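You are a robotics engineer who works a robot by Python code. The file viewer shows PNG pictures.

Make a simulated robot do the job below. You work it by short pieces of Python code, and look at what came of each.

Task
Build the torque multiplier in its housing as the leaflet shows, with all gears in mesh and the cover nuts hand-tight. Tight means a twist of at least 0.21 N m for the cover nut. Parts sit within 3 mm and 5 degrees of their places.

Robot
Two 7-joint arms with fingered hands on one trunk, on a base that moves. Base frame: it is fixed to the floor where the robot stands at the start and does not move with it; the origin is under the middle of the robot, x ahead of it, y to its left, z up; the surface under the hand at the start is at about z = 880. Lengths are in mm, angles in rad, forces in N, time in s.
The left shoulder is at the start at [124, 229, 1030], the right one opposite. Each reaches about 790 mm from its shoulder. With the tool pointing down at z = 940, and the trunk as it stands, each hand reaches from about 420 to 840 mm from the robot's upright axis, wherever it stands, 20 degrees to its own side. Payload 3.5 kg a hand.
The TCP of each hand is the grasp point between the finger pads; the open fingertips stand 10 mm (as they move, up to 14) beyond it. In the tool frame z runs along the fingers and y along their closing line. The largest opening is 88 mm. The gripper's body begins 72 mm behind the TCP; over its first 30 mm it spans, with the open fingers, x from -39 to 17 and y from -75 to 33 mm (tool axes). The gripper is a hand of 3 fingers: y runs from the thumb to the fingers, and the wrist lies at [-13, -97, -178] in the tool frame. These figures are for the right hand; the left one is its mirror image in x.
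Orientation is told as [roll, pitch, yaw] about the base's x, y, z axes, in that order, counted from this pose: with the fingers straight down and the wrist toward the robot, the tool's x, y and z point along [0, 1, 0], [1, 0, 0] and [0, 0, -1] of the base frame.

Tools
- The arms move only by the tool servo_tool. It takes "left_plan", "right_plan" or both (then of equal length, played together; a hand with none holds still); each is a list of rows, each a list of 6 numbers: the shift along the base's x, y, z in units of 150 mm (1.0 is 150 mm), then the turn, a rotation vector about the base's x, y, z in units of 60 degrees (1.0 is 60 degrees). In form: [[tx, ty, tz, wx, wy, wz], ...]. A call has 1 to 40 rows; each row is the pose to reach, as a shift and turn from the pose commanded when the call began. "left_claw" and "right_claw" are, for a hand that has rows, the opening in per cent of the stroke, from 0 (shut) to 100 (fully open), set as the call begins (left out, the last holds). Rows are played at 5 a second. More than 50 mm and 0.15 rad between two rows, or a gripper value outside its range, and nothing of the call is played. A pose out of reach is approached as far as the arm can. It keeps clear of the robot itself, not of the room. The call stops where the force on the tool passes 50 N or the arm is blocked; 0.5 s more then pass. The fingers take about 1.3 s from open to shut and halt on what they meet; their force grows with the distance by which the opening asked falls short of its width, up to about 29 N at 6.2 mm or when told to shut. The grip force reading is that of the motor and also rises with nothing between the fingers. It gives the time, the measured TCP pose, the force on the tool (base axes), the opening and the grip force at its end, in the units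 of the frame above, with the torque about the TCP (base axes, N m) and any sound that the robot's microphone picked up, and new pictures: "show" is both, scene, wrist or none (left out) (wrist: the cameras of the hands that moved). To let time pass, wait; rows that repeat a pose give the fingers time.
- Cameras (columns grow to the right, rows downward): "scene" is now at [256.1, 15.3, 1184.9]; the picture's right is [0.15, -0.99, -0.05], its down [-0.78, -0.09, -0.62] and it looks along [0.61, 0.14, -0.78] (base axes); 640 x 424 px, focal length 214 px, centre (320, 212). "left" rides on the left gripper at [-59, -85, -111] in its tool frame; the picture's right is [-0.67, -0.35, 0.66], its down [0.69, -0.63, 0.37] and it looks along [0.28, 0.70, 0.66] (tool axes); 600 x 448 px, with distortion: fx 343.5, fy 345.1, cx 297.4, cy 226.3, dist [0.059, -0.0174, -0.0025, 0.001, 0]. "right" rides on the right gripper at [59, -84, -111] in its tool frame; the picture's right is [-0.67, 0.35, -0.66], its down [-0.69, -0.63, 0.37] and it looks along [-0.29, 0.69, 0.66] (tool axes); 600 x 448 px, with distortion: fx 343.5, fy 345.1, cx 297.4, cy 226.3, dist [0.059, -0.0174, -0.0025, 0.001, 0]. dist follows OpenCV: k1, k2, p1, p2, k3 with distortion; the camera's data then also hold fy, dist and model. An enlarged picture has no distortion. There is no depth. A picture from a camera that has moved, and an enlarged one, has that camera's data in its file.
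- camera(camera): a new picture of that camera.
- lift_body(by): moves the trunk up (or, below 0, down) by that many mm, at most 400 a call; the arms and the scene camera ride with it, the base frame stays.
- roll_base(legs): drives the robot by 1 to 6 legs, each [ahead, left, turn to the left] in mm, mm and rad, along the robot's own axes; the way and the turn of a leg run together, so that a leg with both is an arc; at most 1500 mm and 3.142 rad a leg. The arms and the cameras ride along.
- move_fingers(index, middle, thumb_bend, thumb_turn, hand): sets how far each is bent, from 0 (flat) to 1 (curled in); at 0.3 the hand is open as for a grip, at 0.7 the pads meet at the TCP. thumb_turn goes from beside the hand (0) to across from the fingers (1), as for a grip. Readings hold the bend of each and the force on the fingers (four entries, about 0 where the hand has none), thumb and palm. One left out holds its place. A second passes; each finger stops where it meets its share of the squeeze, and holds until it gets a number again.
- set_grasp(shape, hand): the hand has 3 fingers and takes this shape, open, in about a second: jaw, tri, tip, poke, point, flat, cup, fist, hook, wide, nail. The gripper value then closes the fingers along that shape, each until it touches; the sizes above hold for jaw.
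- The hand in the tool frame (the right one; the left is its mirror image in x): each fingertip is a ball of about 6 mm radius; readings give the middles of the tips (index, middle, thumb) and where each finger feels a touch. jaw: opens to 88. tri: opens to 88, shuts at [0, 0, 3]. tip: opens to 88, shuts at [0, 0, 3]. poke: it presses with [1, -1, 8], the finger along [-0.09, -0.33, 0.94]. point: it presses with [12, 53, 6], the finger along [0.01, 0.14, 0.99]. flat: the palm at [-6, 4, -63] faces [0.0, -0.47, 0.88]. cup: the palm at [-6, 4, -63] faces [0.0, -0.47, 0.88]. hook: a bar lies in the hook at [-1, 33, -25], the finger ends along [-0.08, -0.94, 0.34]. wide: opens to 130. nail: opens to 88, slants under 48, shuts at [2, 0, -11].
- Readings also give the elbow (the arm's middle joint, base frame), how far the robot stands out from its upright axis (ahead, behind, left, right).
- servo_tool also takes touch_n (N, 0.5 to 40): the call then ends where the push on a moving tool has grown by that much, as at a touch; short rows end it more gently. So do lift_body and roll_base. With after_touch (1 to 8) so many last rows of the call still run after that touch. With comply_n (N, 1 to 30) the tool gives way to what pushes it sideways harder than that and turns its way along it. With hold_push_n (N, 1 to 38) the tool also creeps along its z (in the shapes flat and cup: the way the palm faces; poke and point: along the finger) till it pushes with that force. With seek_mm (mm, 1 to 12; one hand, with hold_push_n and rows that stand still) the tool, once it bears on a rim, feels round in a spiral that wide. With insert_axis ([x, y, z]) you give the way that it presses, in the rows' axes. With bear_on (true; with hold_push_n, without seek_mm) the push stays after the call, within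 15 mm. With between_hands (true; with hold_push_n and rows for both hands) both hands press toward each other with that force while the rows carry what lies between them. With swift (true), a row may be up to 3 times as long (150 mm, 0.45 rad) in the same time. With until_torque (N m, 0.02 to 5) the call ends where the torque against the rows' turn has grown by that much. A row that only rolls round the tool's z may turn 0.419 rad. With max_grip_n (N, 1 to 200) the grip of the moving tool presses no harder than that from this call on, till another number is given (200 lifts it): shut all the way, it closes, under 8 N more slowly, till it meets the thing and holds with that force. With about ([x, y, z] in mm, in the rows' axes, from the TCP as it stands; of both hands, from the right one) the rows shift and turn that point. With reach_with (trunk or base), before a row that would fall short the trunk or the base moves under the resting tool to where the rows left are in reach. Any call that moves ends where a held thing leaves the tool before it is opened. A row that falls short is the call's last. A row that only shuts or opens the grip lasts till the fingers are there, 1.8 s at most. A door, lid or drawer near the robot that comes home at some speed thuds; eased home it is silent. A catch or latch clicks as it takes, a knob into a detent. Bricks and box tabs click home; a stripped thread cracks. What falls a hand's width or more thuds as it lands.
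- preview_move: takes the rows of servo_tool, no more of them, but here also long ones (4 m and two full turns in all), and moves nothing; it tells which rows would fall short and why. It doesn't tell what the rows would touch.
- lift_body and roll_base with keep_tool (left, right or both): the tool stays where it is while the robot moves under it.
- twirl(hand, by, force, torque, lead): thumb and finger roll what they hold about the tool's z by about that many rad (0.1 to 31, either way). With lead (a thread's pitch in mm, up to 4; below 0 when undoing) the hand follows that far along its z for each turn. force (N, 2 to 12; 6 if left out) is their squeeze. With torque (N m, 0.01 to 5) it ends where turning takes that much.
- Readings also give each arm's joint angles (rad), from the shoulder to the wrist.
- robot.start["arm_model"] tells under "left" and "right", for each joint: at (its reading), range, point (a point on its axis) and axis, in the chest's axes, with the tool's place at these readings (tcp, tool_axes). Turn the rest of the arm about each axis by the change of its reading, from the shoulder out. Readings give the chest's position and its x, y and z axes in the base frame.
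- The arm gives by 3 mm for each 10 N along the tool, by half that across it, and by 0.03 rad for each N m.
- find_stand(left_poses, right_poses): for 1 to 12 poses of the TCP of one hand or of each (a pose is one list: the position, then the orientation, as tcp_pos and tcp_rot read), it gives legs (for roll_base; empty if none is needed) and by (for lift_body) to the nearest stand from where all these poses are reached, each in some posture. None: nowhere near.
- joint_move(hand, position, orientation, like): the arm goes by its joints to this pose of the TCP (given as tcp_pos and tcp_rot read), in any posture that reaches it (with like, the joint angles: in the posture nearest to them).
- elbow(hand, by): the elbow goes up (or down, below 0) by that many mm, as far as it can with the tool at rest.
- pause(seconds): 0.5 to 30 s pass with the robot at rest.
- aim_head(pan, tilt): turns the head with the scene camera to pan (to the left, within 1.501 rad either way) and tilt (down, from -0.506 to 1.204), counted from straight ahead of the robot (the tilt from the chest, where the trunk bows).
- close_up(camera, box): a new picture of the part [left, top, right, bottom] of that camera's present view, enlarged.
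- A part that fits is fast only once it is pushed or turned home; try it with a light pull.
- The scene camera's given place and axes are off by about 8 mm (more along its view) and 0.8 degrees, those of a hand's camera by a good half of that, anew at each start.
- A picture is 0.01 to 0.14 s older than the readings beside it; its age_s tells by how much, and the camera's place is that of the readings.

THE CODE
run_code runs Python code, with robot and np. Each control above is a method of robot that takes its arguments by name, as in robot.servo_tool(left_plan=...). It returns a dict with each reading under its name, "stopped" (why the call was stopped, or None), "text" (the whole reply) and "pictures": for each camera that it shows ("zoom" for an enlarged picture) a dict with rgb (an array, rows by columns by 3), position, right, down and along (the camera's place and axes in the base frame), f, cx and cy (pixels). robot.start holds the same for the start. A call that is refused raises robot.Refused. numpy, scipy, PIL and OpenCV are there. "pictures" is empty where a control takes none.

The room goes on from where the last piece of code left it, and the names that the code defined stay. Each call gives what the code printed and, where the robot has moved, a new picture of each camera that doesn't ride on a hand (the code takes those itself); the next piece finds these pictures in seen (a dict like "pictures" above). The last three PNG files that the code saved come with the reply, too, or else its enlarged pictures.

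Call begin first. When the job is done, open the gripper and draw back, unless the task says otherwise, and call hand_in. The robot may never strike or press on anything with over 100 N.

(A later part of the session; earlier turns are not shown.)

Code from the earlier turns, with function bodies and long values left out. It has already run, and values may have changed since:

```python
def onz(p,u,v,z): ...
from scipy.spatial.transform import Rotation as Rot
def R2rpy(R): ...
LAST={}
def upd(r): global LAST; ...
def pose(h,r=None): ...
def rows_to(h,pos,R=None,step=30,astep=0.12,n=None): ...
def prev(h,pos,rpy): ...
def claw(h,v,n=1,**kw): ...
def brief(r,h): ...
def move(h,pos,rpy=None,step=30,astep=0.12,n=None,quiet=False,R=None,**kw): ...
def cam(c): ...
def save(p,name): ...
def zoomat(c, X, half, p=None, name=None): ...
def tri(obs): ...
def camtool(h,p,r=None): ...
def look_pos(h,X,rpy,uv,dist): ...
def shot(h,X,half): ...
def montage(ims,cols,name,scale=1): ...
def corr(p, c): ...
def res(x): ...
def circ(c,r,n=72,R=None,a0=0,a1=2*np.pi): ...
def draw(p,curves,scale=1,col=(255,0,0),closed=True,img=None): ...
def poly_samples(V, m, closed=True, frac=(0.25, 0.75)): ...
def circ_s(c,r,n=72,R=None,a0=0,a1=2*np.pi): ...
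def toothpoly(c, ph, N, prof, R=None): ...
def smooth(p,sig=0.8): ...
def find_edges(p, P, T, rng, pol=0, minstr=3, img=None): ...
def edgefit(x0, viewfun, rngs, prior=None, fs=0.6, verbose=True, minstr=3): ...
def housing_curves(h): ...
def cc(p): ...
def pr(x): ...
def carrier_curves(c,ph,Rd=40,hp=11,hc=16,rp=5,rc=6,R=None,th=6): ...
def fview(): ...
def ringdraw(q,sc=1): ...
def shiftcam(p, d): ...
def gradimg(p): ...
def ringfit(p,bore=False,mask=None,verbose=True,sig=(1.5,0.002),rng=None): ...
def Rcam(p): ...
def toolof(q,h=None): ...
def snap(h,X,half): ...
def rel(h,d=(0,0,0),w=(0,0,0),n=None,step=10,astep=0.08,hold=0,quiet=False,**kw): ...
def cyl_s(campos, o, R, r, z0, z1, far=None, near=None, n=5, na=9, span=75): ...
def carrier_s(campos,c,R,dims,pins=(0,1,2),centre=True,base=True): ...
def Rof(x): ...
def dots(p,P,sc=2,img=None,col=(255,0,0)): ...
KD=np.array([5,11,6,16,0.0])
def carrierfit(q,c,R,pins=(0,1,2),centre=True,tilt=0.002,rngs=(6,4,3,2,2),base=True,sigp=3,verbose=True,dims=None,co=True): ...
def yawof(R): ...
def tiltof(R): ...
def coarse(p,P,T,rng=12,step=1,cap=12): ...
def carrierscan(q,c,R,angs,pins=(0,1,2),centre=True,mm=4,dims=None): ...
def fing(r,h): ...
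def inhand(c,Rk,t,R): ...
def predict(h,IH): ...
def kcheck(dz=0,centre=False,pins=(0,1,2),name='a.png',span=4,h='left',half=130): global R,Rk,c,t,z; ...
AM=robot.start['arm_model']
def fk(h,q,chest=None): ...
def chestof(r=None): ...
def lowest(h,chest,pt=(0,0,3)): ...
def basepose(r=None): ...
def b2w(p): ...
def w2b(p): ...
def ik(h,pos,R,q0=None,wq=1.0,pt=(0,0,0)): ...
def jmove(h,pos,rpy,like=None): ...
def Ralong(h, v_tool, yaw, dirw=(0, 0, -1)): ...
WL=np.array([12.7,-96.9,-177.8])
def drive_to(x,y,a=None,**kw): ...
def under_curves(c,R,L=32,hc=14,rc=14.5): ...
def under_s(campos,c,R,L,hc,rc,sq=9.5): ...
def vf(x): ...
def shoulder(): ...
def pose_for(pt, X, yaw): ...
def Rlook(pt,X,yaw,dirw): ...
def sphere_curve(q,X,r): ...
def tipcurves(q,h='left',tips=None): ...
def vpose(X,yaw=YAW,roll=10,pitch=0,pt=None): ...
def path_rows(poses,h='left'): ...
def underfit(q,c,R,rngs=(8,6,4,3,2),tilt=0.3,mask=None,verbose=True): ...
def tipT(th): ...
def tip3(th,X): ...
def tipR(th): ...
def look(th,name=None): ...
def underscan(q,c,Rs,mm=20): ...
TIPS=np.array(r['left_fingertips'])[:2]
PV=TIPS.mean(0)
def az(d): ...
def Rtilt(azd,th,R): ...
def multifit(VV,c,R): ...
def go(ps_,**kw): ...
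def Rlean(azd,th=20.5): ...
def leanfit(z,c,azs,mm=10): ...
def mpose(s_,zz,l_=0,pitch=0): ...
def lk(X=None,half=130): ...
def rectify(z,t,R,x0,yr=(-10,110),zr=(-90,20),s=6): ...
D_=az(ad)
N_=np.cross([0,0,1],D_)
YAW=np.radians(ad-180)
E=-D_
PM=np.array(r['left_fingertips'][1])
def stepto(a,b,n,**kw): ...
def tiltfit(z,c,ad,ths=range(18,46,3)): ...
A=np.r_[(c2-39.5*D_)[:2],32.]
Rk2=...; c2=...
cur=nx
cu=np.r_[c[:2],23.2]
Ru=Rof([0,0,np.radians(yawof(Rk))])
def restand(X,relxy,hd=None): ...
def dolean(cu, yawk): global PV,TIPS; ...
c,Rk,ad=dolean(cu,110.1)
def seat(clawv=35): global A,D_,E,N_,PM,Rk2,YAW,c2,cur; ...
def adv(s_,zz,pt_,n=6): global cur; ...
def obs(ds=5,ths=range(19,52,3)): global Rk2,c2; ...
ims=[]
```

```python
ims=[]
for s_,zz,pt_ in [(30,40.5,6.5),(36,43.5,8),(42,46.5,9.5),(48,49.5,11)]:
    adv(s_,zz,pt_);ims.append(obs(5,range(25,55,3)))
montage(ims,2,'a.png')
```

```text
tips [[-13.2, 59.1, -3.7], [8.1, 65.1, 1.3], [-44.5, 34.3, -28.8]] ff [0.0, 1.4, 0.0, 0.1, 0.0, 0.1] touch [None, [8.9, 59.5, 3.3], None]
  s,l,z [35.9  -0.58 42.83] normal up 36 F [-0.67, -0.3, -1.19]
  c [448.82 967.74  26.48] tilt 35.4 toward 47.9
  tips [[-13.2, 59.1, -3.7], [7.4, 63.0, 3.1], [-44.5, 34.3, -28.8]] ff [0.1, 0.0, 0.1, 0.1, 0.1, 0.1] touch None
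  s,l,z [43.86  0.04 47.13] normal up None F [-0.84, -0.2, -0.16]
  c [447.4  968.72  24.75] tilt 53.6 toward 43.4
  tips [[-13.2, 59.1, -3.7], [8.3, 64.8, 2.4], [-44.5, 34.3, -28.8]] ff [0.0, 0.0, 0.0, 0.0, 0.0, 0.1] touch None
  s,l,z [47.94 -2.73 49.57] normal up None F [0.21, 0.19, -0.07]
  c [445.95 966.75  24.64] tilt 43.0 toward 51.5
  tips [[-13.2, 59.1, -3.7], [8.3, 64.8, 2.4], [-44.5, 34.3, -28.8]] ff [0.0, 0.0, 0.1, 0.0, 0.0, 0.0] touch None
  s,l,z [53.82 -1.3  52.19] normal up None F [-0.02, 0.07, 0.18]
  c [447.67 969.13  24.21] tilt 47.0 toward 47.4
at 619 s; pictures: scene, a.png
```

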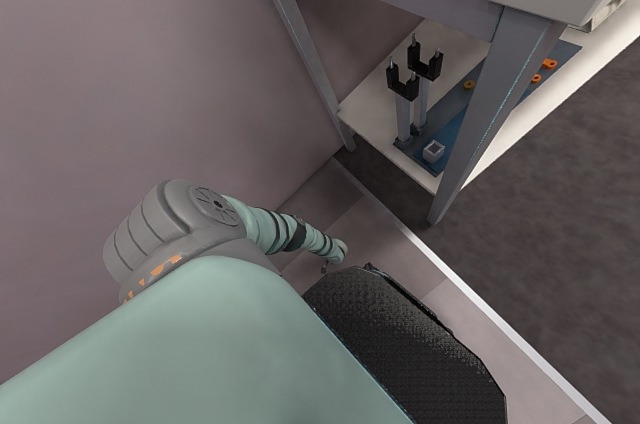

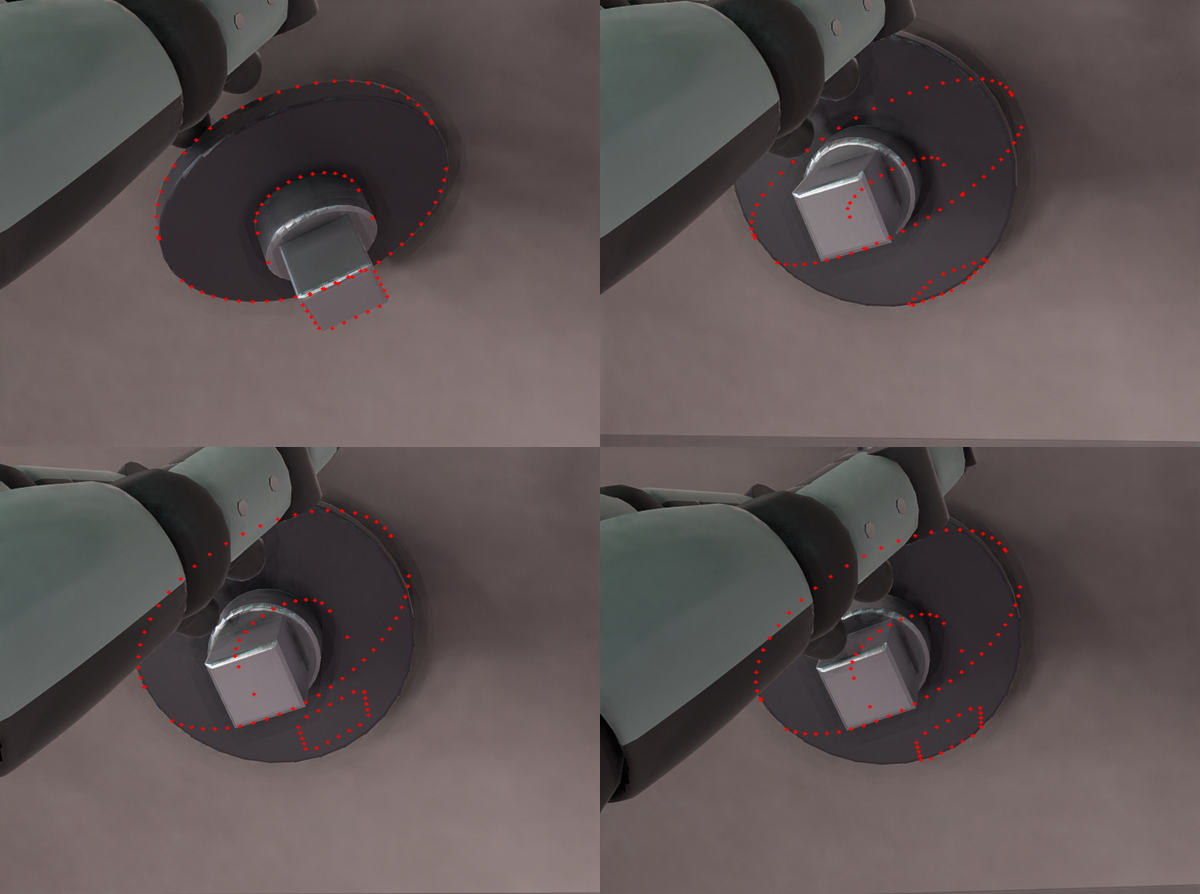

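```python
def relocate(guess):
    global cu,Ru,c,Rk
    rel('left',-8*D_+[0,0,45],quiet=True)
    upd(robot.set_grasp(shape='jaw',hand='left'));upd(robot.move_fingers(index=0.0,middle=0.03,thumb_bend=0.3,hand='left'))
    go(vpose(np.r_[guess[:2],110]-35*D_,YAW,roll=0,pt=[9,86,-13]),step=10,quiet=True);upd(robot.pause(seconds=0.5))
    z=snap('left',np.r_[guess[:2],25],130)
    a0=np.degrees(YAW)+180
    c,Rk=underscan(z,np.r_[guess[:2],23.5],[Rlean(a,th) for a in np.arange(a0-20,a0+20,4) for th in (0,20)],mm=18)
    c,Rk,P=underfit(z,c,Rk);print(c,yawof(Rk),tiltof(Rk));save(dots(z,P),'b.png')
    cu=np.r_[c[:2],23.2]
relocate(np.array([445,966,23.]))
restand(cu,(165,325))
c,Rk,ad=dolean(cu,yawof(Rk))
```

```text
n 83 median px 0.53 inl 0.65
[447.46 963.4   19.75] 114.73277006481105 [-0.74  0.91]
base [87.5, 1020.4, -1.256] None
rel [165.65 324.62  23.2 ]
every row is in reach
n 86 median px 0.48 inl 0.69
[450.43 969.75  25.12] 54.010138356381255
at 642 s; pictures: scene, b.png, a.png
```

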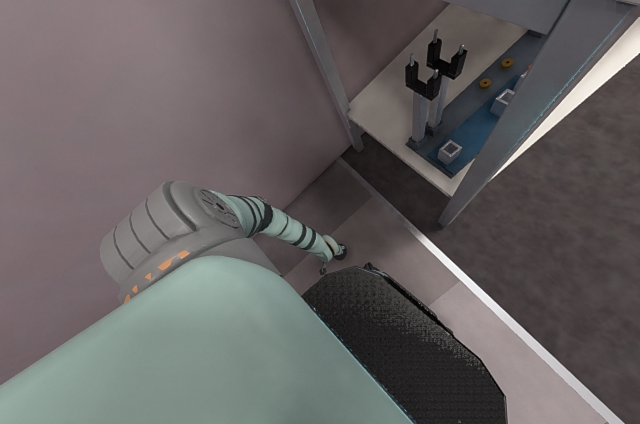

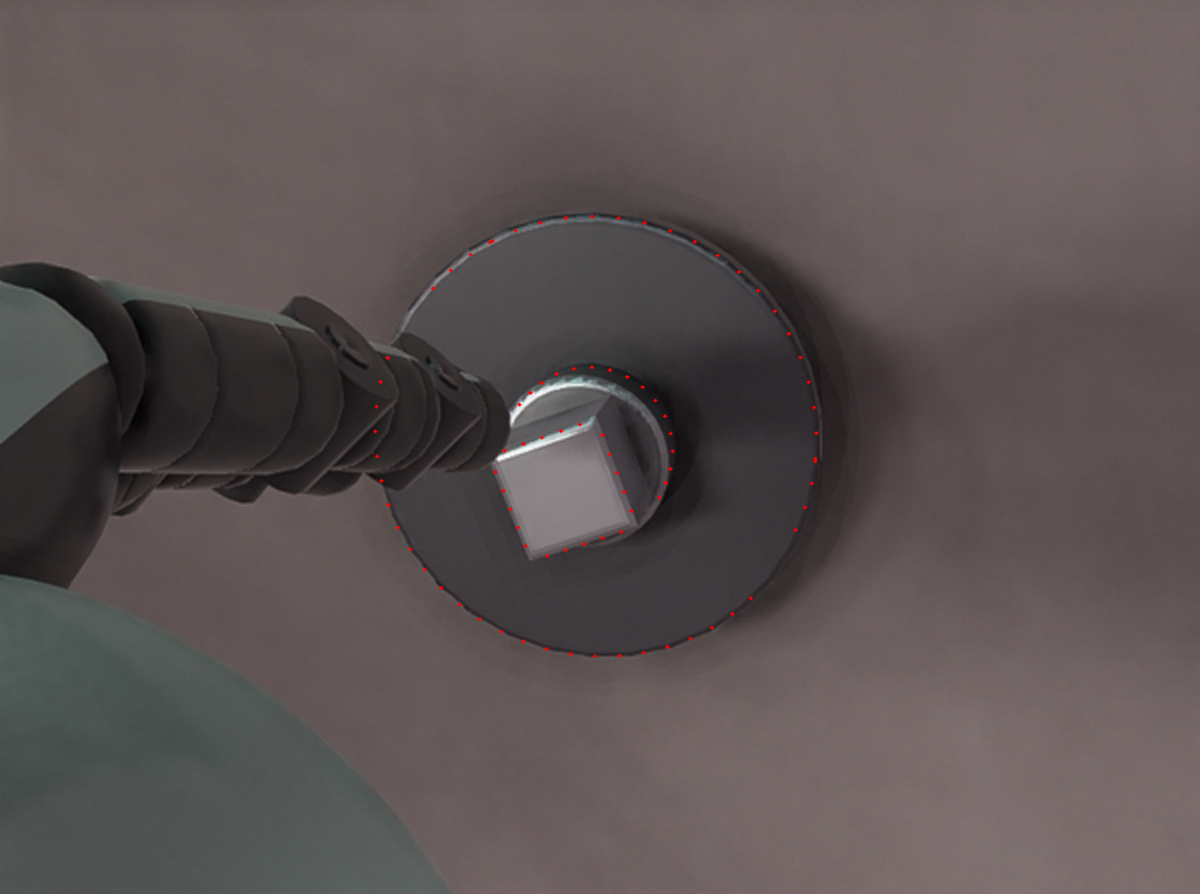

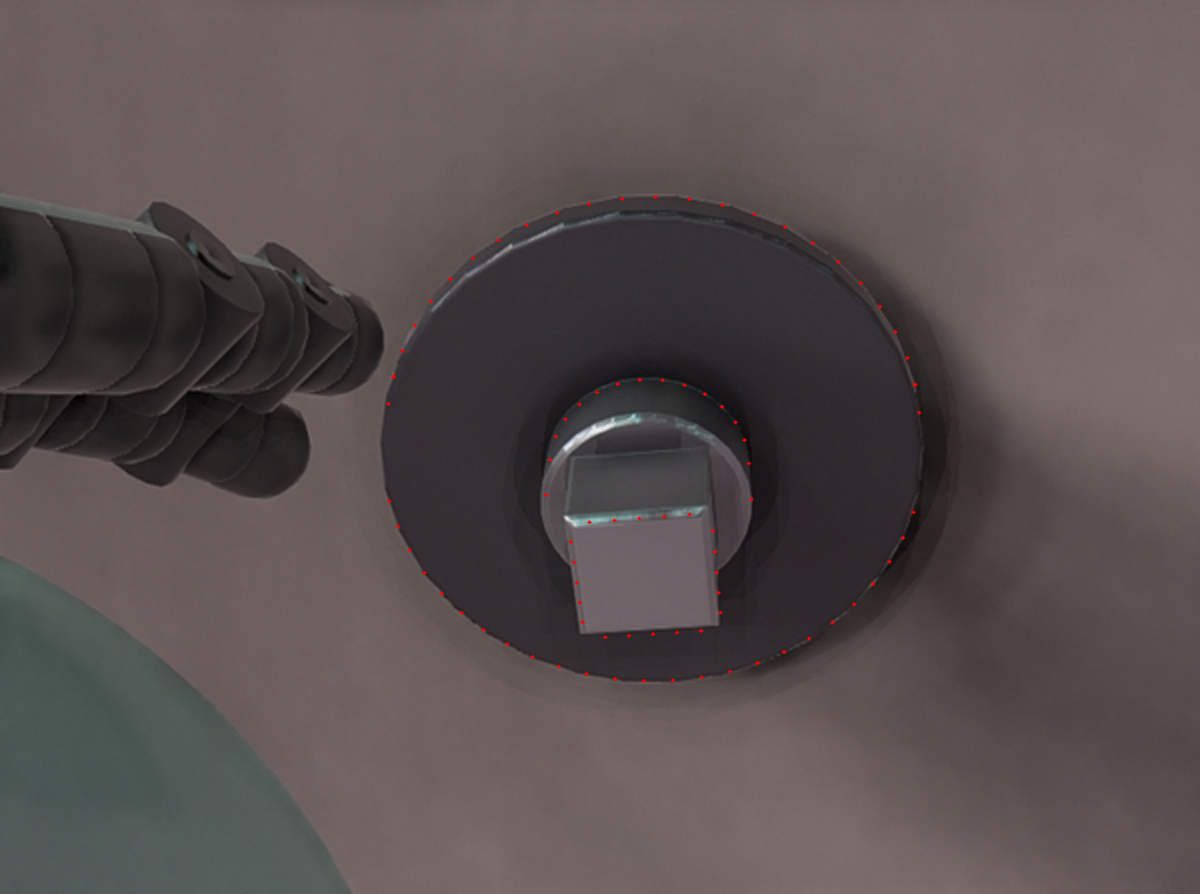

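```python
ims=[seat()]
adv(-3,30,0);adv(5,31,2);adv(12,32.5,3.5)
r=claw('left',28,3,max_grip_n=6);r=claw('left',21,3)
adv(16,33.7,3.8);ims.append(obs(22))
montage(ims,2,'a.png')
PM12=np.array([7.9,59.3,4.1])
M0=cur[0]+cur[1]@PM12;s0=(M0-A)@D_;print('with claw 12: s,z',s0,M0[2])
SH=shoulder()
def bpose(s_,zz,pt,cap=14,lim=588.5):
    best=None
    for b in np.arange(cap,-8,-0.25):
        p_=vpose(np.r_[A[:2],zz]+s_*D_,YAW,roll=0,pt=pt,pitch=b)
        if np.linalg.norm(p_[0]+p_[1]@WL-SH)<=lim: break
    return p_,b
print(np.linalg.norm(cur[0]+cur[1]@WL-SH),np.linalg.norm(pose('left')[0]+pose('left')[1]@WL-SH))
ss=np.array([s0,s0+25,s0+45,s0+65,s0+85,s0+112]);zs=np.array([M0[2],M0[2]+9,M0[2]+19,67,74,77])
STK=[]
for s_ in np.linspace(s0,ss[-1],29)[1:]:
    p_,b=bpose(s_,np.interp(s_,ss,zs),PM12,lim=np.linalg.norm(cur[0]+cur[1]@WL-SH)-0.3);STK.append(p_);print(round(s_),round(np.interp(s_,ss,zs),1),b,end=' | ')
rows=[list(np.r_[(p_[0]-cur[0])/150,Rot.from_matrix(p_[1]@cur[1].T).as_rotvec()/(np.pi/3)]) for p_ in STK]
print(robot.preview_move(left_plan=rows)['text'])
```

```text
rel [183.74 297.45  32.  ]
[[-13.8, 66.5, -8.2], [7.9, 73.6, -2.1], [-45.5, 33.5, -29.5]]
  tips [[-13.8, 66.5, -8.2], [7.9, 73.6, -2.1], [-45.5, 33.5, -29.5]] ff [0.1, 0.1, 0.0, 0.0, 0.1, 0.0] touch None
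  s,l,z [-13.78   0.32  28.92] normal up None F [0.15, 0.2, -0.03]
  c [449.94 969.84  23.47] tilt 18.9 toward 55.8
  tips [[-11.7, 57.9, -4.3], [8.2, 64.7, 1.8], [-45.3, 35.0, -28.6]] ff [0.0, 2.0, 0.0, 0.0, 0.0, 0.0] touch [None, [8.4, 61.6, 4.5], None]
  s,l,z [25.37 -0.34 37.61] normal up 10 F [-1.01, -1.08, -0.89]
  c [465.16 991.29  25.59] tilt 31.0 toward 55.7
with claw 12: s,z 29.756490771364096 40.99923113045471
589.0665724181714 589.1099193034016
34 42.4 7.25 | 38 43.9 8.5 | 42 45.3 9.75 | 46 46.8 10.75 | 50 48.2 11.75 | 54 49.6 12.5 | 58 51.5 13.5 | 62 53.5 14.0 | 66 55.5 14.0 | 70 57.5 14.0 | 74 59.5 14.0 | 78 61.0 14.0 | 82 62.4 14.0 | 86 63.8 14.0 | 90 65.2 14.0 | 94 66.6 14.0 | 98 68.0 14.0 | 102 69.4 14.0 | 106 70.8 14.0 | 110 72.2 14.0 | 114 73.6 14.0 | 118 74.3 14.0 | 122 74.8 14.0 | 126 75.2 14.0 | 130 75.7 14.0 | 134 76.1 14.0 | 138 76.6 14.0 | 142 77.0 14.0 | every row is in reach
left fingertips at the last pose, as now bent (base frame): [[491.0, 1059.0, 80.0], [509.0, 1049.0, 74.0], [455.0, 1069.0, 110.0]]
at 661 s; pictures: scene, a.png
```

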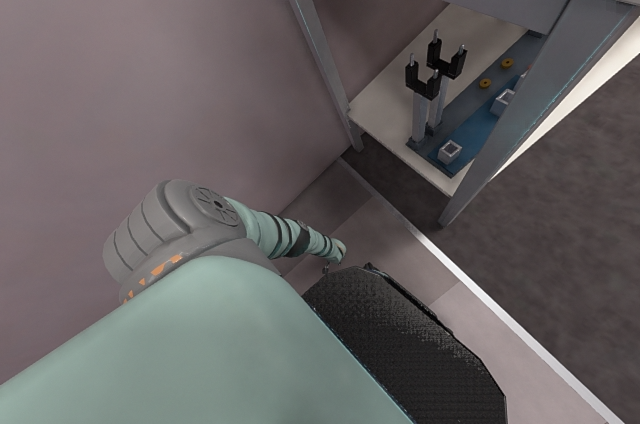

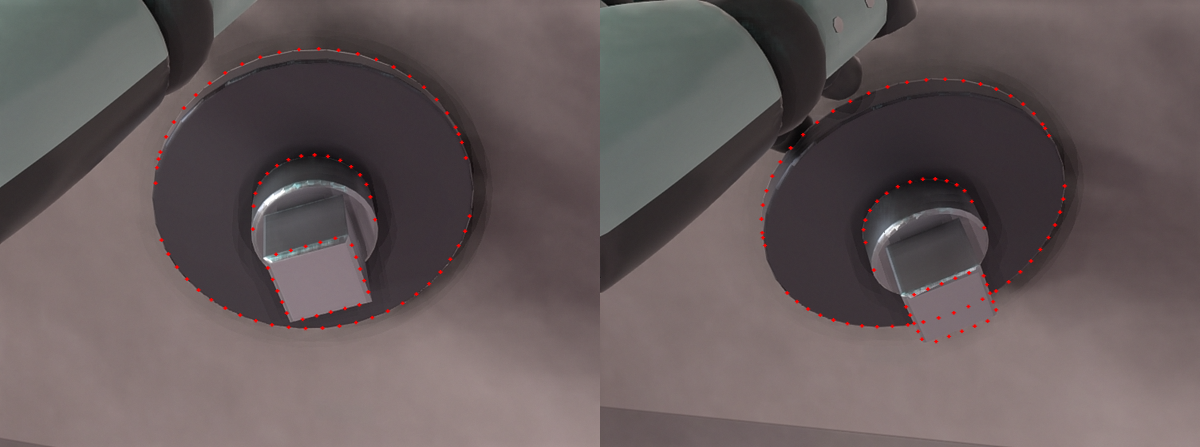

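```python
r=upd(robot.servo_tool(left_plan=rows,left_claw=12));brief(r,'left');fing(r,'left')
print([l for l in r['text'].split('\n') if 'sound' in l or 'short' in l or 'heard' in l])
r=upd(robot.pause(seconds=1));fing(r,'left')
a=snap('left',c2+70*D_,200);b=zoomat('scene',c2+70*D_,70)
montage([a,b],2,'a.png',1.4)
```

```text
left t 666.7 pos [513.8, 1073.4, 134.2] rot [0.201, 1.158, -2.031] F [0.8, -1.1, 14.1] M [-0.4, -0.07, 0.01] w 4.8 gf 0.0 stop None
  tips [[-11.4, 53.7, -1.8], [9.0, 55.1, 4.8], [-45.3, 35.0, -28.6]] ff [0.0, 14.5, 0.0, 0.0, 0.0, 0.0] touch [None, [8.2, 60.5, 7.3], None]
[]
  tips [[-11.4, 53.7, -1.8], [8.0, 56.3, 5.1], [-45.3, 35.0, -28.6]] ff [0.0, 19.1, 0.1, 0.0, 0.1, 0.1] touch [None, [8.1, 61.0, 8.2], None]
at 668 s; pictures: scene, a.png
```

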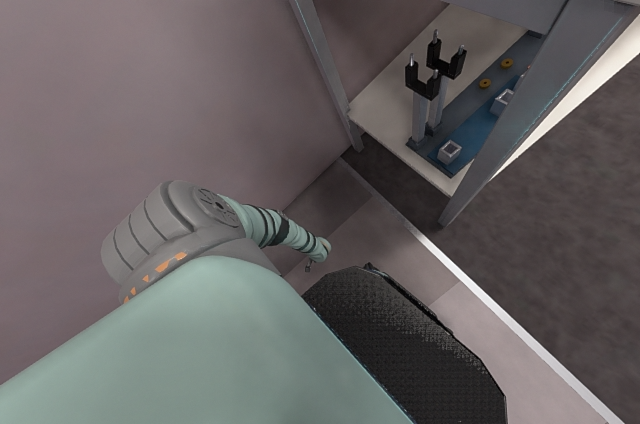

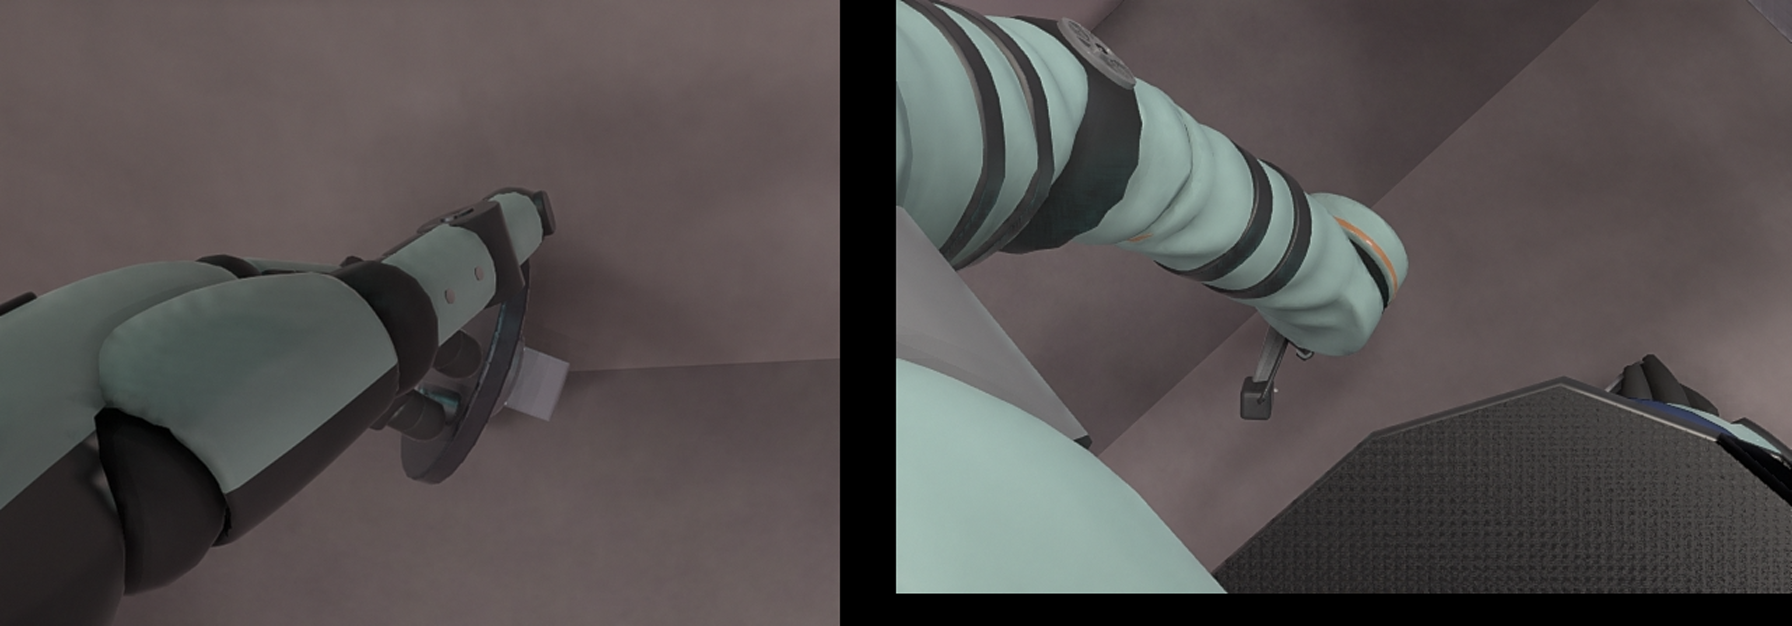

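```python
t,R=pose('left');M_=t+R@np.array(LAST['left_fingertips'][1]);print(M_,t+R@np.array(LAST['left_touch'][1]),LAST['left_mean force'])
z=snap('left',M_+[0,0,-25]+10*D_,100)
def full_curves(c,R):
    cs=under_curves(c,R,29.5,11.5,14.65)
    o=c-6*R[:,2]
    for k in range(3):
        a=k*2*np.pi/3;p_=o+R@[30*np.cos(a),30*np.sin(a),0];cs+=[circ(p_,5,R=R),circ(p_-11.5*R[:,2],5,R=R)]
    cs+=[circ(o,6,R=R),circ(o-17*R[:,2],6,R=R)]
    return cs
Rv=Rlean(54,92);cv_=np.r_[(M_+12*D_)[:2],40]
save(draw(dict(z,rgb=np.clip((z['rgb']/255.)**0.7*300,0,255).astype(np.uint8)),full_curves(cv_,Rv)+tipcurves(z)[:2],2),'a.png')
```

```text
[ 515.56 1053.98   82.64] [ 516.64 1054.45   77.13] [1.06, -1.23, 17.38]
at 668 s; pictures: a.png
```

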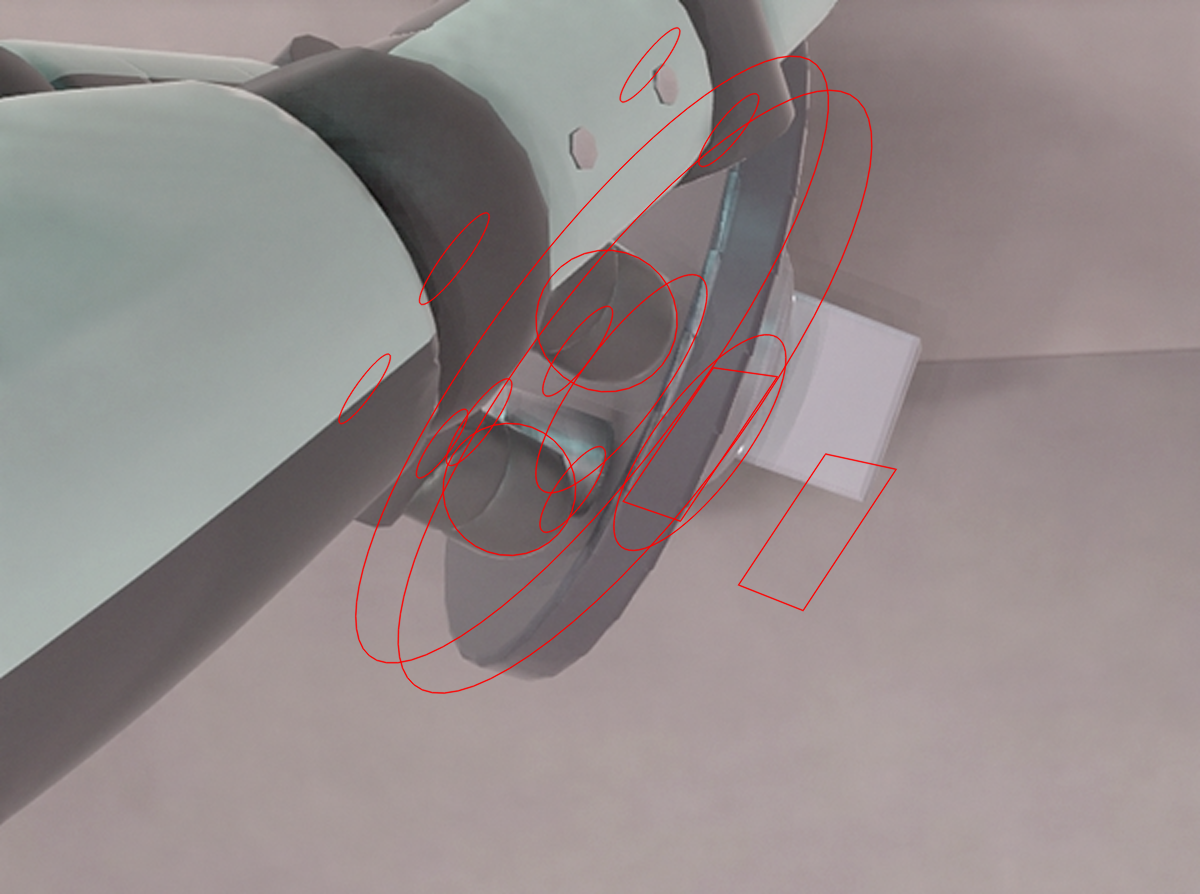

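```python
d=az(66)
r=rel('left',12*d+[0,0,2],step=1.5);fing(r,'left')
r=rel('left',12*d+[0,0,2],step=1.5);fing(r,'left')
print([l for l in r['text'].split('\n') if 'sound' in l or 'heard' in l])
r=rel('left',[0,0,40],step=5)
upd(robot.set_grasp(shape='jaw',hand='left'))
r=upd(robot.pause(seconds=2))
a=snap('left',M_+[0,0,-50]+20*d,160);b=zoomat('scene',M_+[0,0,-50]+20*d,70)
montage([a,b],2,'a.png',1.4)
```

```text
left t 670.0 pos [519.0, 1087.4, 138.5] rot [0.208, 1.168, -2.026] F [1.5, 3.9, 20.2] M [-0.26, -0.07, 0.04] w 9.5 gf 0.1 stop None
  tips [[-11.4, 53.7, -1.8], [6.9, 60.5, 6.1], [-45.3, 35.0, -28.6]] ff [0.1, 20.5, 0.0, 0.1, 0.1, 0.0] touch [None, [5.9, 65.1, 8.4], None]
left t 672.3 pos [524.9, 1097.5, 140.3] rot [0.201, 1.17, -2.031] F [1.4, 2.7, 10.4] M [-0.13, -0.08, 0.01] w 8.3 gf 0.1 stop None
  tips [[-11.4, 53.7, -1.8], [7.9, 63.1, 2.5], [-45.3, 35.0, -28.6]] ff [0.1, 11.0, 0.0, 0.1, 0.1, 0.0] touch [None, [8.7, 69.2, 1.9], None]
[]
left t 674.4 pos [522.6, 1097.5, 178.7] rot [0.186, 1.167, -2.046] F [1.0, -0.3, 0.1] M [0.01, 0.0, -0.03] w 6.6 gf 0.0 stop None
at 677 s; pictures: scene, a.png
```

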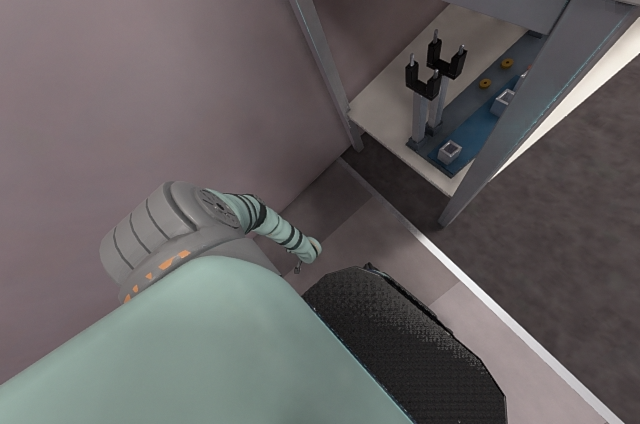

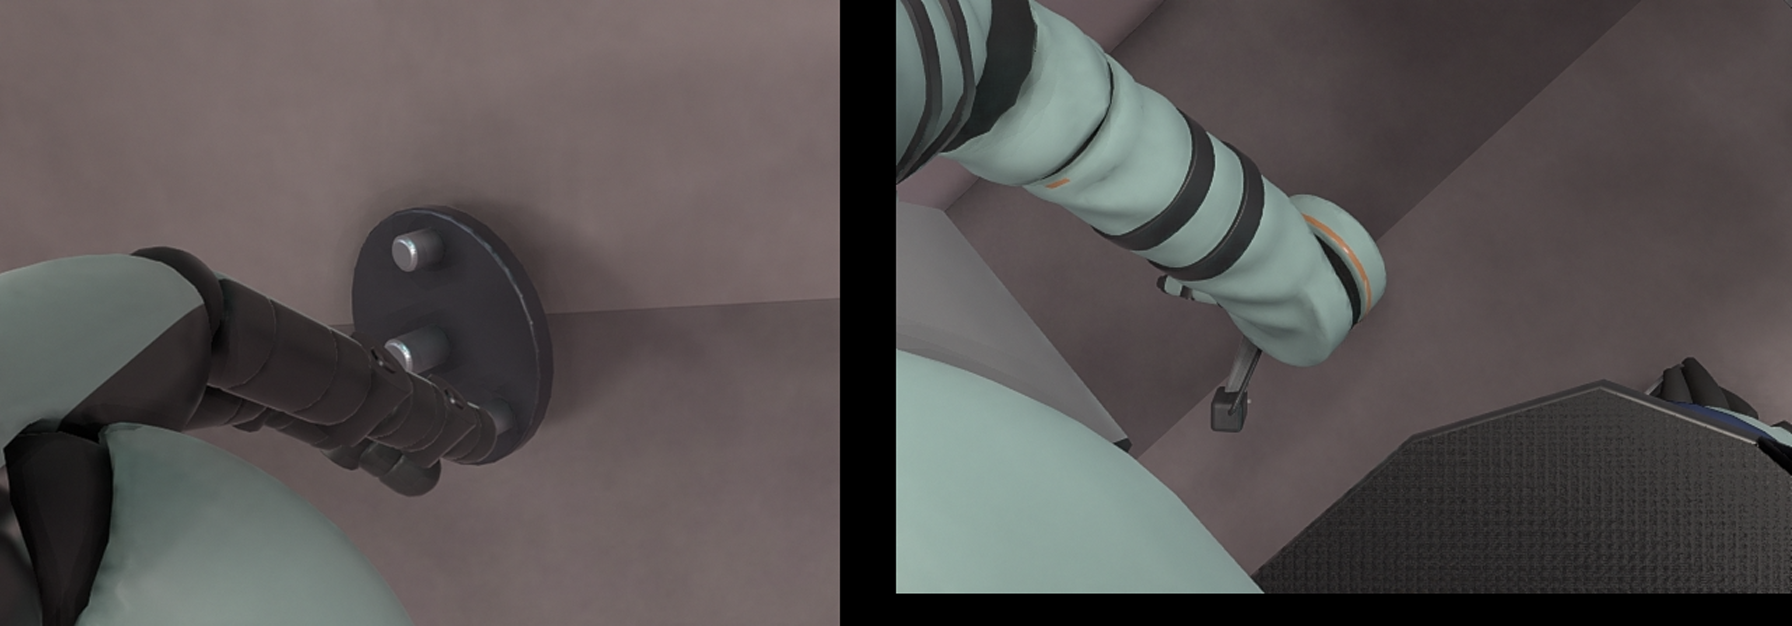

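```python
g=M_+[0,0,-50]+20*d
restand(g,(170,330))
go(vpose(np.r_[g[:2],130]+45*az(234),np.radians(-126),roll=0,pt=[0,50,2]),step=12);upd(robot.pause(seconds=0.5))
z1=snap('left',g,110)
go(vpose(np.r_[g[:2],130]+55*az(280),np.radians(-85),roll=0,pt=[0,50,2]),step=12);upd(robot.pause(seconds=0.5))
z2=snap('left',g,110)
montage([z1,z2],2,'a.png',1.5)
```

```text
base [154.0, 1129.6, -1.253] None
rel [170.   333.27  32.64]
left t 682.1 pos [514.1, 1067.5, 163.2] rot [0.168, 0.717, -2.08] F [0.3, -0.4, 0.4] M [0.0, 0.0, 0.02] w 87.0 gf 0.0 stop None
left t 684.3 pos [523.0, 1055.0, 159.0] rot [0.227, 0.615, -1.323] F [-0.4, -0.4, 0.0] M [0.03, -0.01, -0.02] w 87.0 gf 0.0 stop None
at 685 s; pictures: scene, a.png
```

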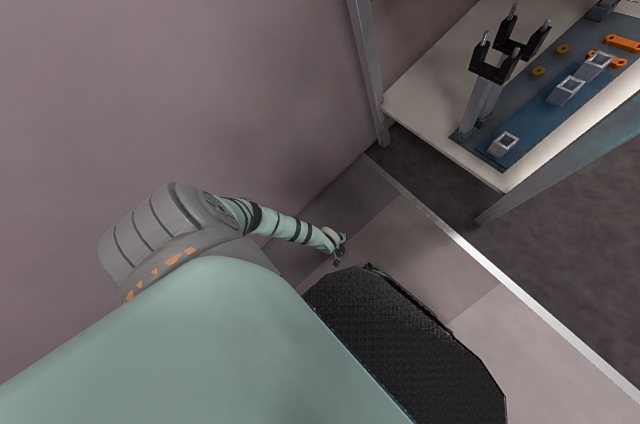

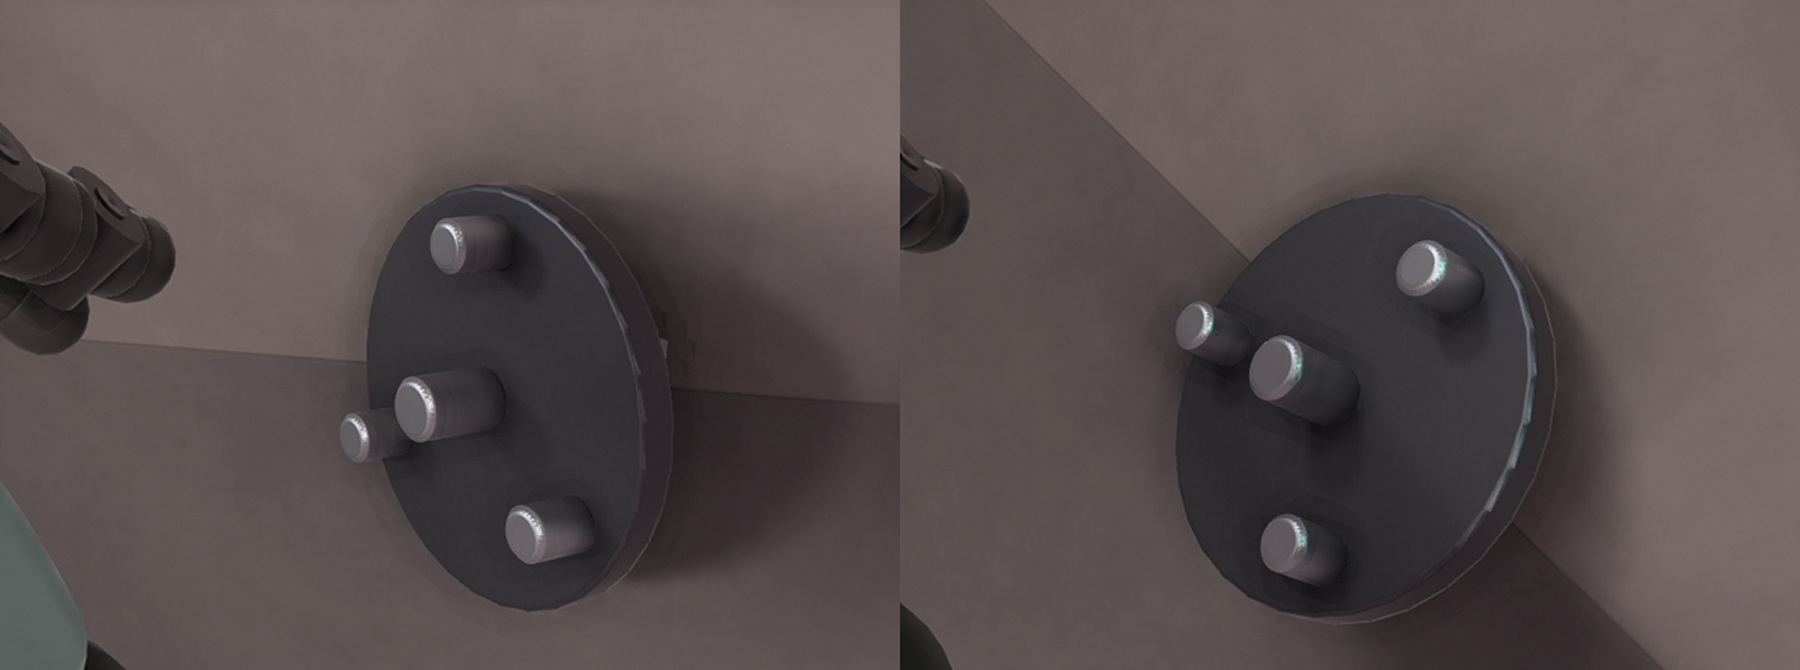

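```python
o1=[(410,408),(352,437),(521,535),(445,246)];o2=[(1272-900,368),(1192-900,326),(1281-900,544),(1417-900,268)]
Xs=[]
for a,b in zip(o1,o2):
    X,e=tri([(z1,a[0]/1.5,a[1]/1.5),(z2,b[0]/1.5,b[1]/1.5)]);Xs.append(X);print(X,e)
Xs=np.array(Xs);n=np.cross(Xs[2]-Xs[1],Xs[3]-Xs[1]);n/=np.linalg.norm(n);n*=np.sign(n[2]);m=Xs[1:].mean(0)
ex=Xs[2]-m;ex-=n*(ex@n);ex/=np.linalg.norm(ex);Rs=np.stack([ex,np.cross(n,ex),n],1);cs_=m-11.8*n
def topfit(VV,c,R,rngs=(12,8,6,4,3,2)):
    def RR(x): return Rot.from_rotvec(x[3:6]).as_matrix()@R
    def vf(x):
        out=[]
        for i,v in enumerate(VV):
            q=shiftcam(v,np.r_[x[6+3*i:9+3*i],0,0,0])
            P,T=carrier_s(q['position'],x[:3],RR(x),KD);P1,T1=cyl_s(q['position'],x[:3],RR(x),39.9,-4.5,-1.5,(39.9,-0.3),(39.9,-5.7),n=1,na=20,span=80)
            out.append((q,np.vstack([P,P1]),np.vstack([T,T1]),0))
        return out
    x,s=edgefit(np.r_[c,0,0,0,np.zeros(3*len(VV))],vf,rngs,lambda x:x[6:]/0.7,minstr=1.3)
    o=vf(x);montage([dots(a[0],a[1],1.5) for a in o],2,'a.png')
    return x[:3],RR(x)
cs_,Rs=topfit([z1,z2],cs_,Rs);n=Rs[:,2]
print(cs_,n,'tilt',np.degrees(np.arccos(n[2])),'pins face toward',np.degrees(np.arctan2(n[1],n[0])))
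rim=circ(cs_-6*n,40,360,R=Rs);print('top',rim[np.argmax(rim[:,2])],'low',rim[np.argmin(rim[:,2])])
up=np.array([0,0,1.])-n*n[2];up/=np.linalg.norm(up);side=np.cross(n,up)
print('pins (up, side)',[np.round([30*(Rs@[np.cos(a),np.sin(a),0])@up,30*(Rs@[np.cos(a),np.sin(a),0])@side],1) for a in np.radians([0,120,240])],side)
```

```text
[ 536.04 1067.77   43.16] [0.01, 0.01]
[ 553.04 1053.97   20.28] [0.06, 0.06]
[ 549.56 1091.98   55.95] [0.16, 0.16]
[ 506.34 1068.32   37.27] [0.07, 0.07]
n 285 median px 0.28 inl 0.89
[ 534.39 1079.3    32.18] [ 0.07 -0.68  0.73] tilt 43.32237571447622 pins face toward -84.08427358312285
top [ 531.12 1112.36   55.26] low [ 536.8  1054.44    0.37]
pins (up, side) [array([ 25.9, -15.1]), array([ 0.1, 30. ]), array([-26. , -14.9])] [-0.99 -0.1   0.  ]
at 685 s; pictures: a.png
```

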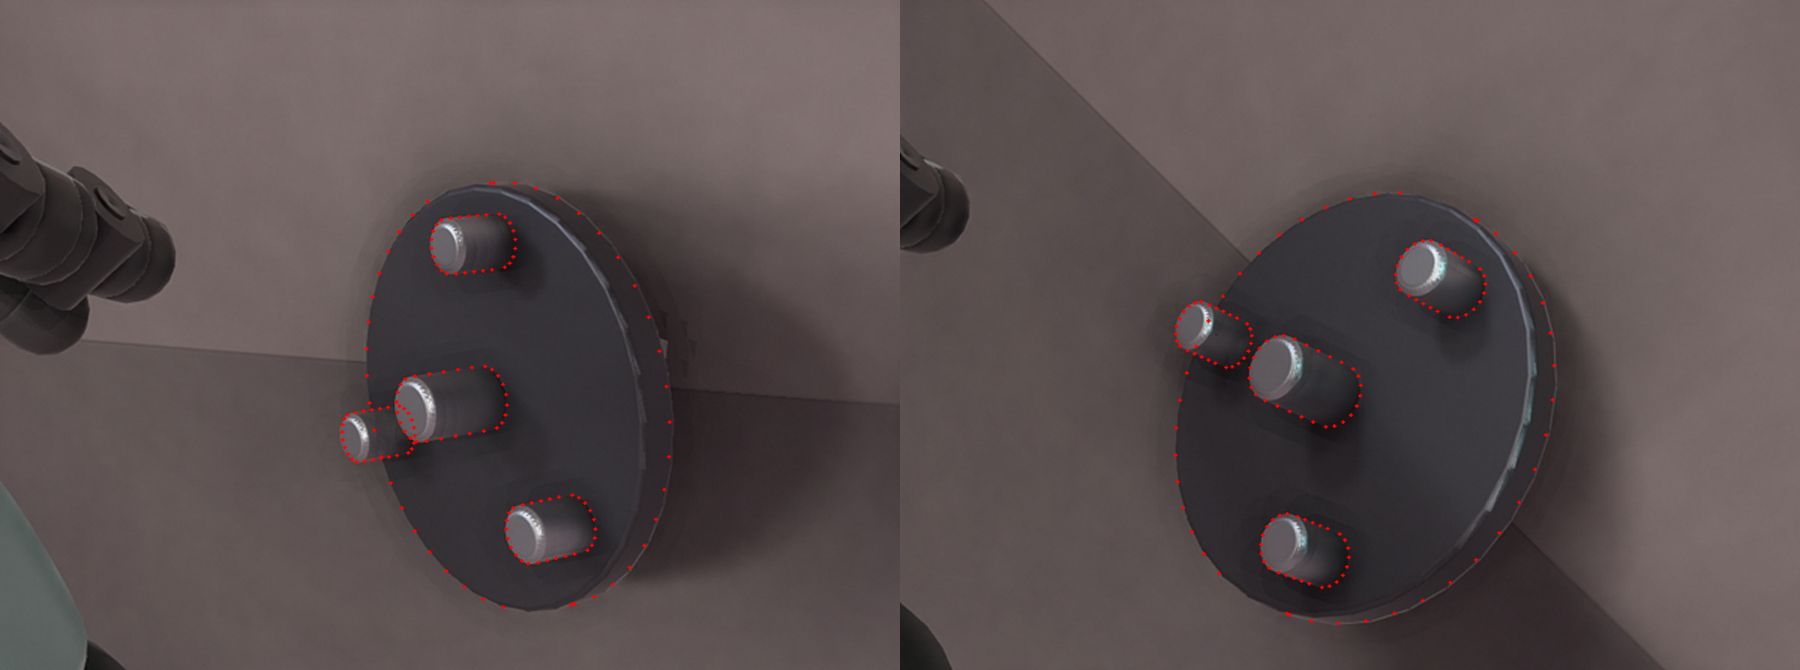

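```python
PIV=np.array([536.8,1054.4,0]);YAW=np.radians(95.9);E=az(95.9)
Tp=PIV+14*E
rel('left',[0,0,90],step=20)
restand(Tp,(175,275))
def tpose(h_,zz,l_=0,pitch=0): 
    pos,R=vpose(PIV+h_*E+l_*np.cross([0,0,1],E)+[0,0,zz-2.6],YAW,roll=0,pt=[0,0,3],pitch=pitch);return pos,R
sols=[]
rng=np.random.default_rng(1)
for k in range(25):
    q0=np.array([0.4,0.4,rng.uniform(-2,2),0.9,rng.uniform(-2.5,2.5),rng.choice([-0.5,0.5]),rng.uniform(-2.5,2.5)])
    q,e1,e2=ik('left',*tpose(30,230),q0,wq=0.2)
    if e1<0.5:
        B=np.array(AM['left']['range']);mg=np.minimum(q-B[:,0],B[:,1]-q).min()
        el=w2b(fk('left',q,chestof())[2][3])
        q2,e3,_=ik('left',*tpose(14,72),q,wq=0.2);mg2=np.delete(np.minimum(q2-B[:,0],B[:,1]-q2),3).min()
        sols.append((round(mg,2),round(mg2,2),q,q2,el,round(e3,2)))
for s_ in sorted(sols,key=lambda a:-min(a[0],a[1]))[:8]: print(*s_)
```

```text
left t 686.2 pos [521.6, 1055.5, 252.3] rot [0.227, 0.613, -1.325] F [1.1, 0.4, 0.4] M [0.01, -0.04, -0.01] w 87.0 gf 0.0 stop None
base [225.7, 1147.5, -1.25] None
rel [172.78 268.9    0.  ]
0.82 0.57 [ 0.66  0.91 -1.75  1.7   0.43 -0.95 -1.39] [ 0.59  0.23 -1.79  0.3   1.1  -0.18 -2.43] [221.69 442.46 646.71] 0.02
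0.49 0.49 [ 0.89  0.83 -2.08  1.69  0.38 -0.91 -1.08] [ 0.63  0.21 -2.08  0.3   1.22 -0.13 -2.3 ] [276.36 416.34 643.85] 0.03
0.82 0.4 [ 0.37  0.9  -1.35  1.7   0.48 -1.01 -1.71] [ 0.54  0.23 -1.45  0.3   0.94 -0.23 -2.6 ] [153.75 451.58 648.3 ] 0.01
0.82 0.34 [ 0.28  0.87 -1.21  1.69  0.49 -1.04 -1.83] [ 0.52  0.23 -1.33  0.3   0.89 -0.25 -2.66] [128.98 449.29 648.41] 0.01
0.79 0.14 [-0.    0.7  -0.78  1.68  0.5  -1.12 -2.21] [ 0.47  0.2  -0.93  0.3   0.7  -0.29 -2.86] [ 47.92 418.42 646.96] 0.01
0.1 0.17 [-0.22 -0.3   0.32  1.67  0.26 -1.21  2.79] [ 0.42  0.04  0.28  0.29  0.08 -0.36  2.83] [-20.7  159.78 633.32] 0.01
0.07 0.19 [-0.2  -0.33  0.36  1.67  0.25 -1.21  2.75] [ 0.42  0.04  0.33  0.29  0.06 -0.36  2.81] [-15.97 151.22 632.94] 0.01
0.02 0.08 [-0.25 -0.15  0.15  1.67  0.31 -1.23  2.98] [ 0.42  0.07  0.1   0.29  0.18 -0.35  2.92] [-36.15 199.26 635.16] 0.01
at 688 s; pictures: scene
```

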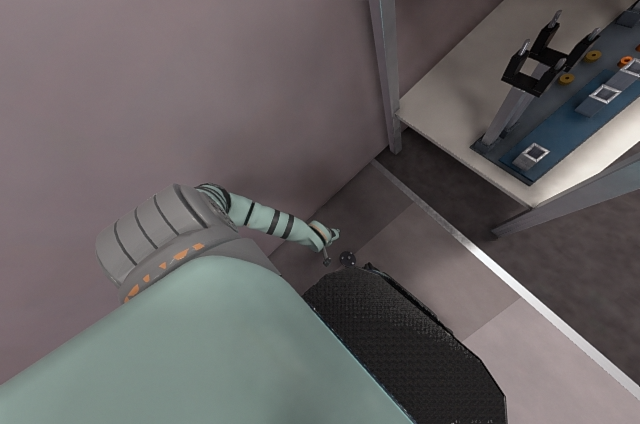

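```python
p=seen['scene'];w1,w2=onz(p,372,160,0),onz(p,312,220,0);print(w1,w2,w2b(w1),w2b(w2),LAST['left_joint angles'],LAST['left_elbow'])
pos,R=tpose(30,240,-30)
q,e1,e2=ik('left',pos,R,[0.66,0.91,-1.75,1.7,0.43,-0.95,-1.39],wq=0.2);print(q,fk('left',q,chestof())[2][3],w2b(pos))
```

```text
[903.9  710.69   0.  ] [ 825.24 1141.59    0.  ] [628.37 505.86   0.  ] [194.66 567.09   0.  ] [0.227, 0.956, -1.019, 1.768, 0.342, -1.133, 1.388] [711.5, 1170.8, 667.5]
[ 0.67  0.97 -1.76  1.74  0.44 -0.98 -1.39] [ 729.41 1077.52  661.23] [162.29 301.9  240.07]
at 688 s; pictures: none, as the robot has not moved
```

```python
o,Rb=basepose();drive_to(o[0]-120,o[1])
o2,_=basepose();pos,R=tpose(30,215,-20);pos=pos+(o2-o)
q,e1,e2=ik('left',pos,R,[0.75,0.85,-1.9,1.6,0.43,-0.95,-1.3],wq=0.2);print(q)
jmove('left',pos,R2rpy(R),q);print(LAST['left_elbow'])
drive_to(o[0]-10,o[1]);print(LAST['left_elbow'],w2b(Tp))
ps=[tpose(34,130),tpose(34,90),tpose(34,72),tpose(14,72)]
print(robot.preview_move(left_plan=path_rows(ps))['text'])
```

```text
base [106.4, 1150.3, -1.252] None
[ 0.72  0.79 -1.87  1.59  0.49 -1.18 -1.21]
left t 692.1 pos [434.7, 1091.5, 213.2] rot [-0.218, 0.464, 1.495] F [-0.7, 0.3, -0.4] M [0.0, 0.0, -0.04] w 87.0 gf 0.0 stop None
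  q [0.705, 0.792, -1.852, 1.588, 0.487, -1.183, -1.22] rel [158.67 293.14 213.2 ] chest [142.3, 1031.1, 886.0]
[573.4, 1061.7, 621.2]
base [213.1, 1148.9, -1.253] None
[677.1, 1053.6, 623.0] [177.24 280.95   0.  ]
every row is in reach
left fingertips at the last pose, as now bent (base frame): [[537.0, 1109.0, 48.0], [523.0, 1112.0, 46.0], [538.0, 1025.0, 95.0]]
at 693 s; pictures: scene
```

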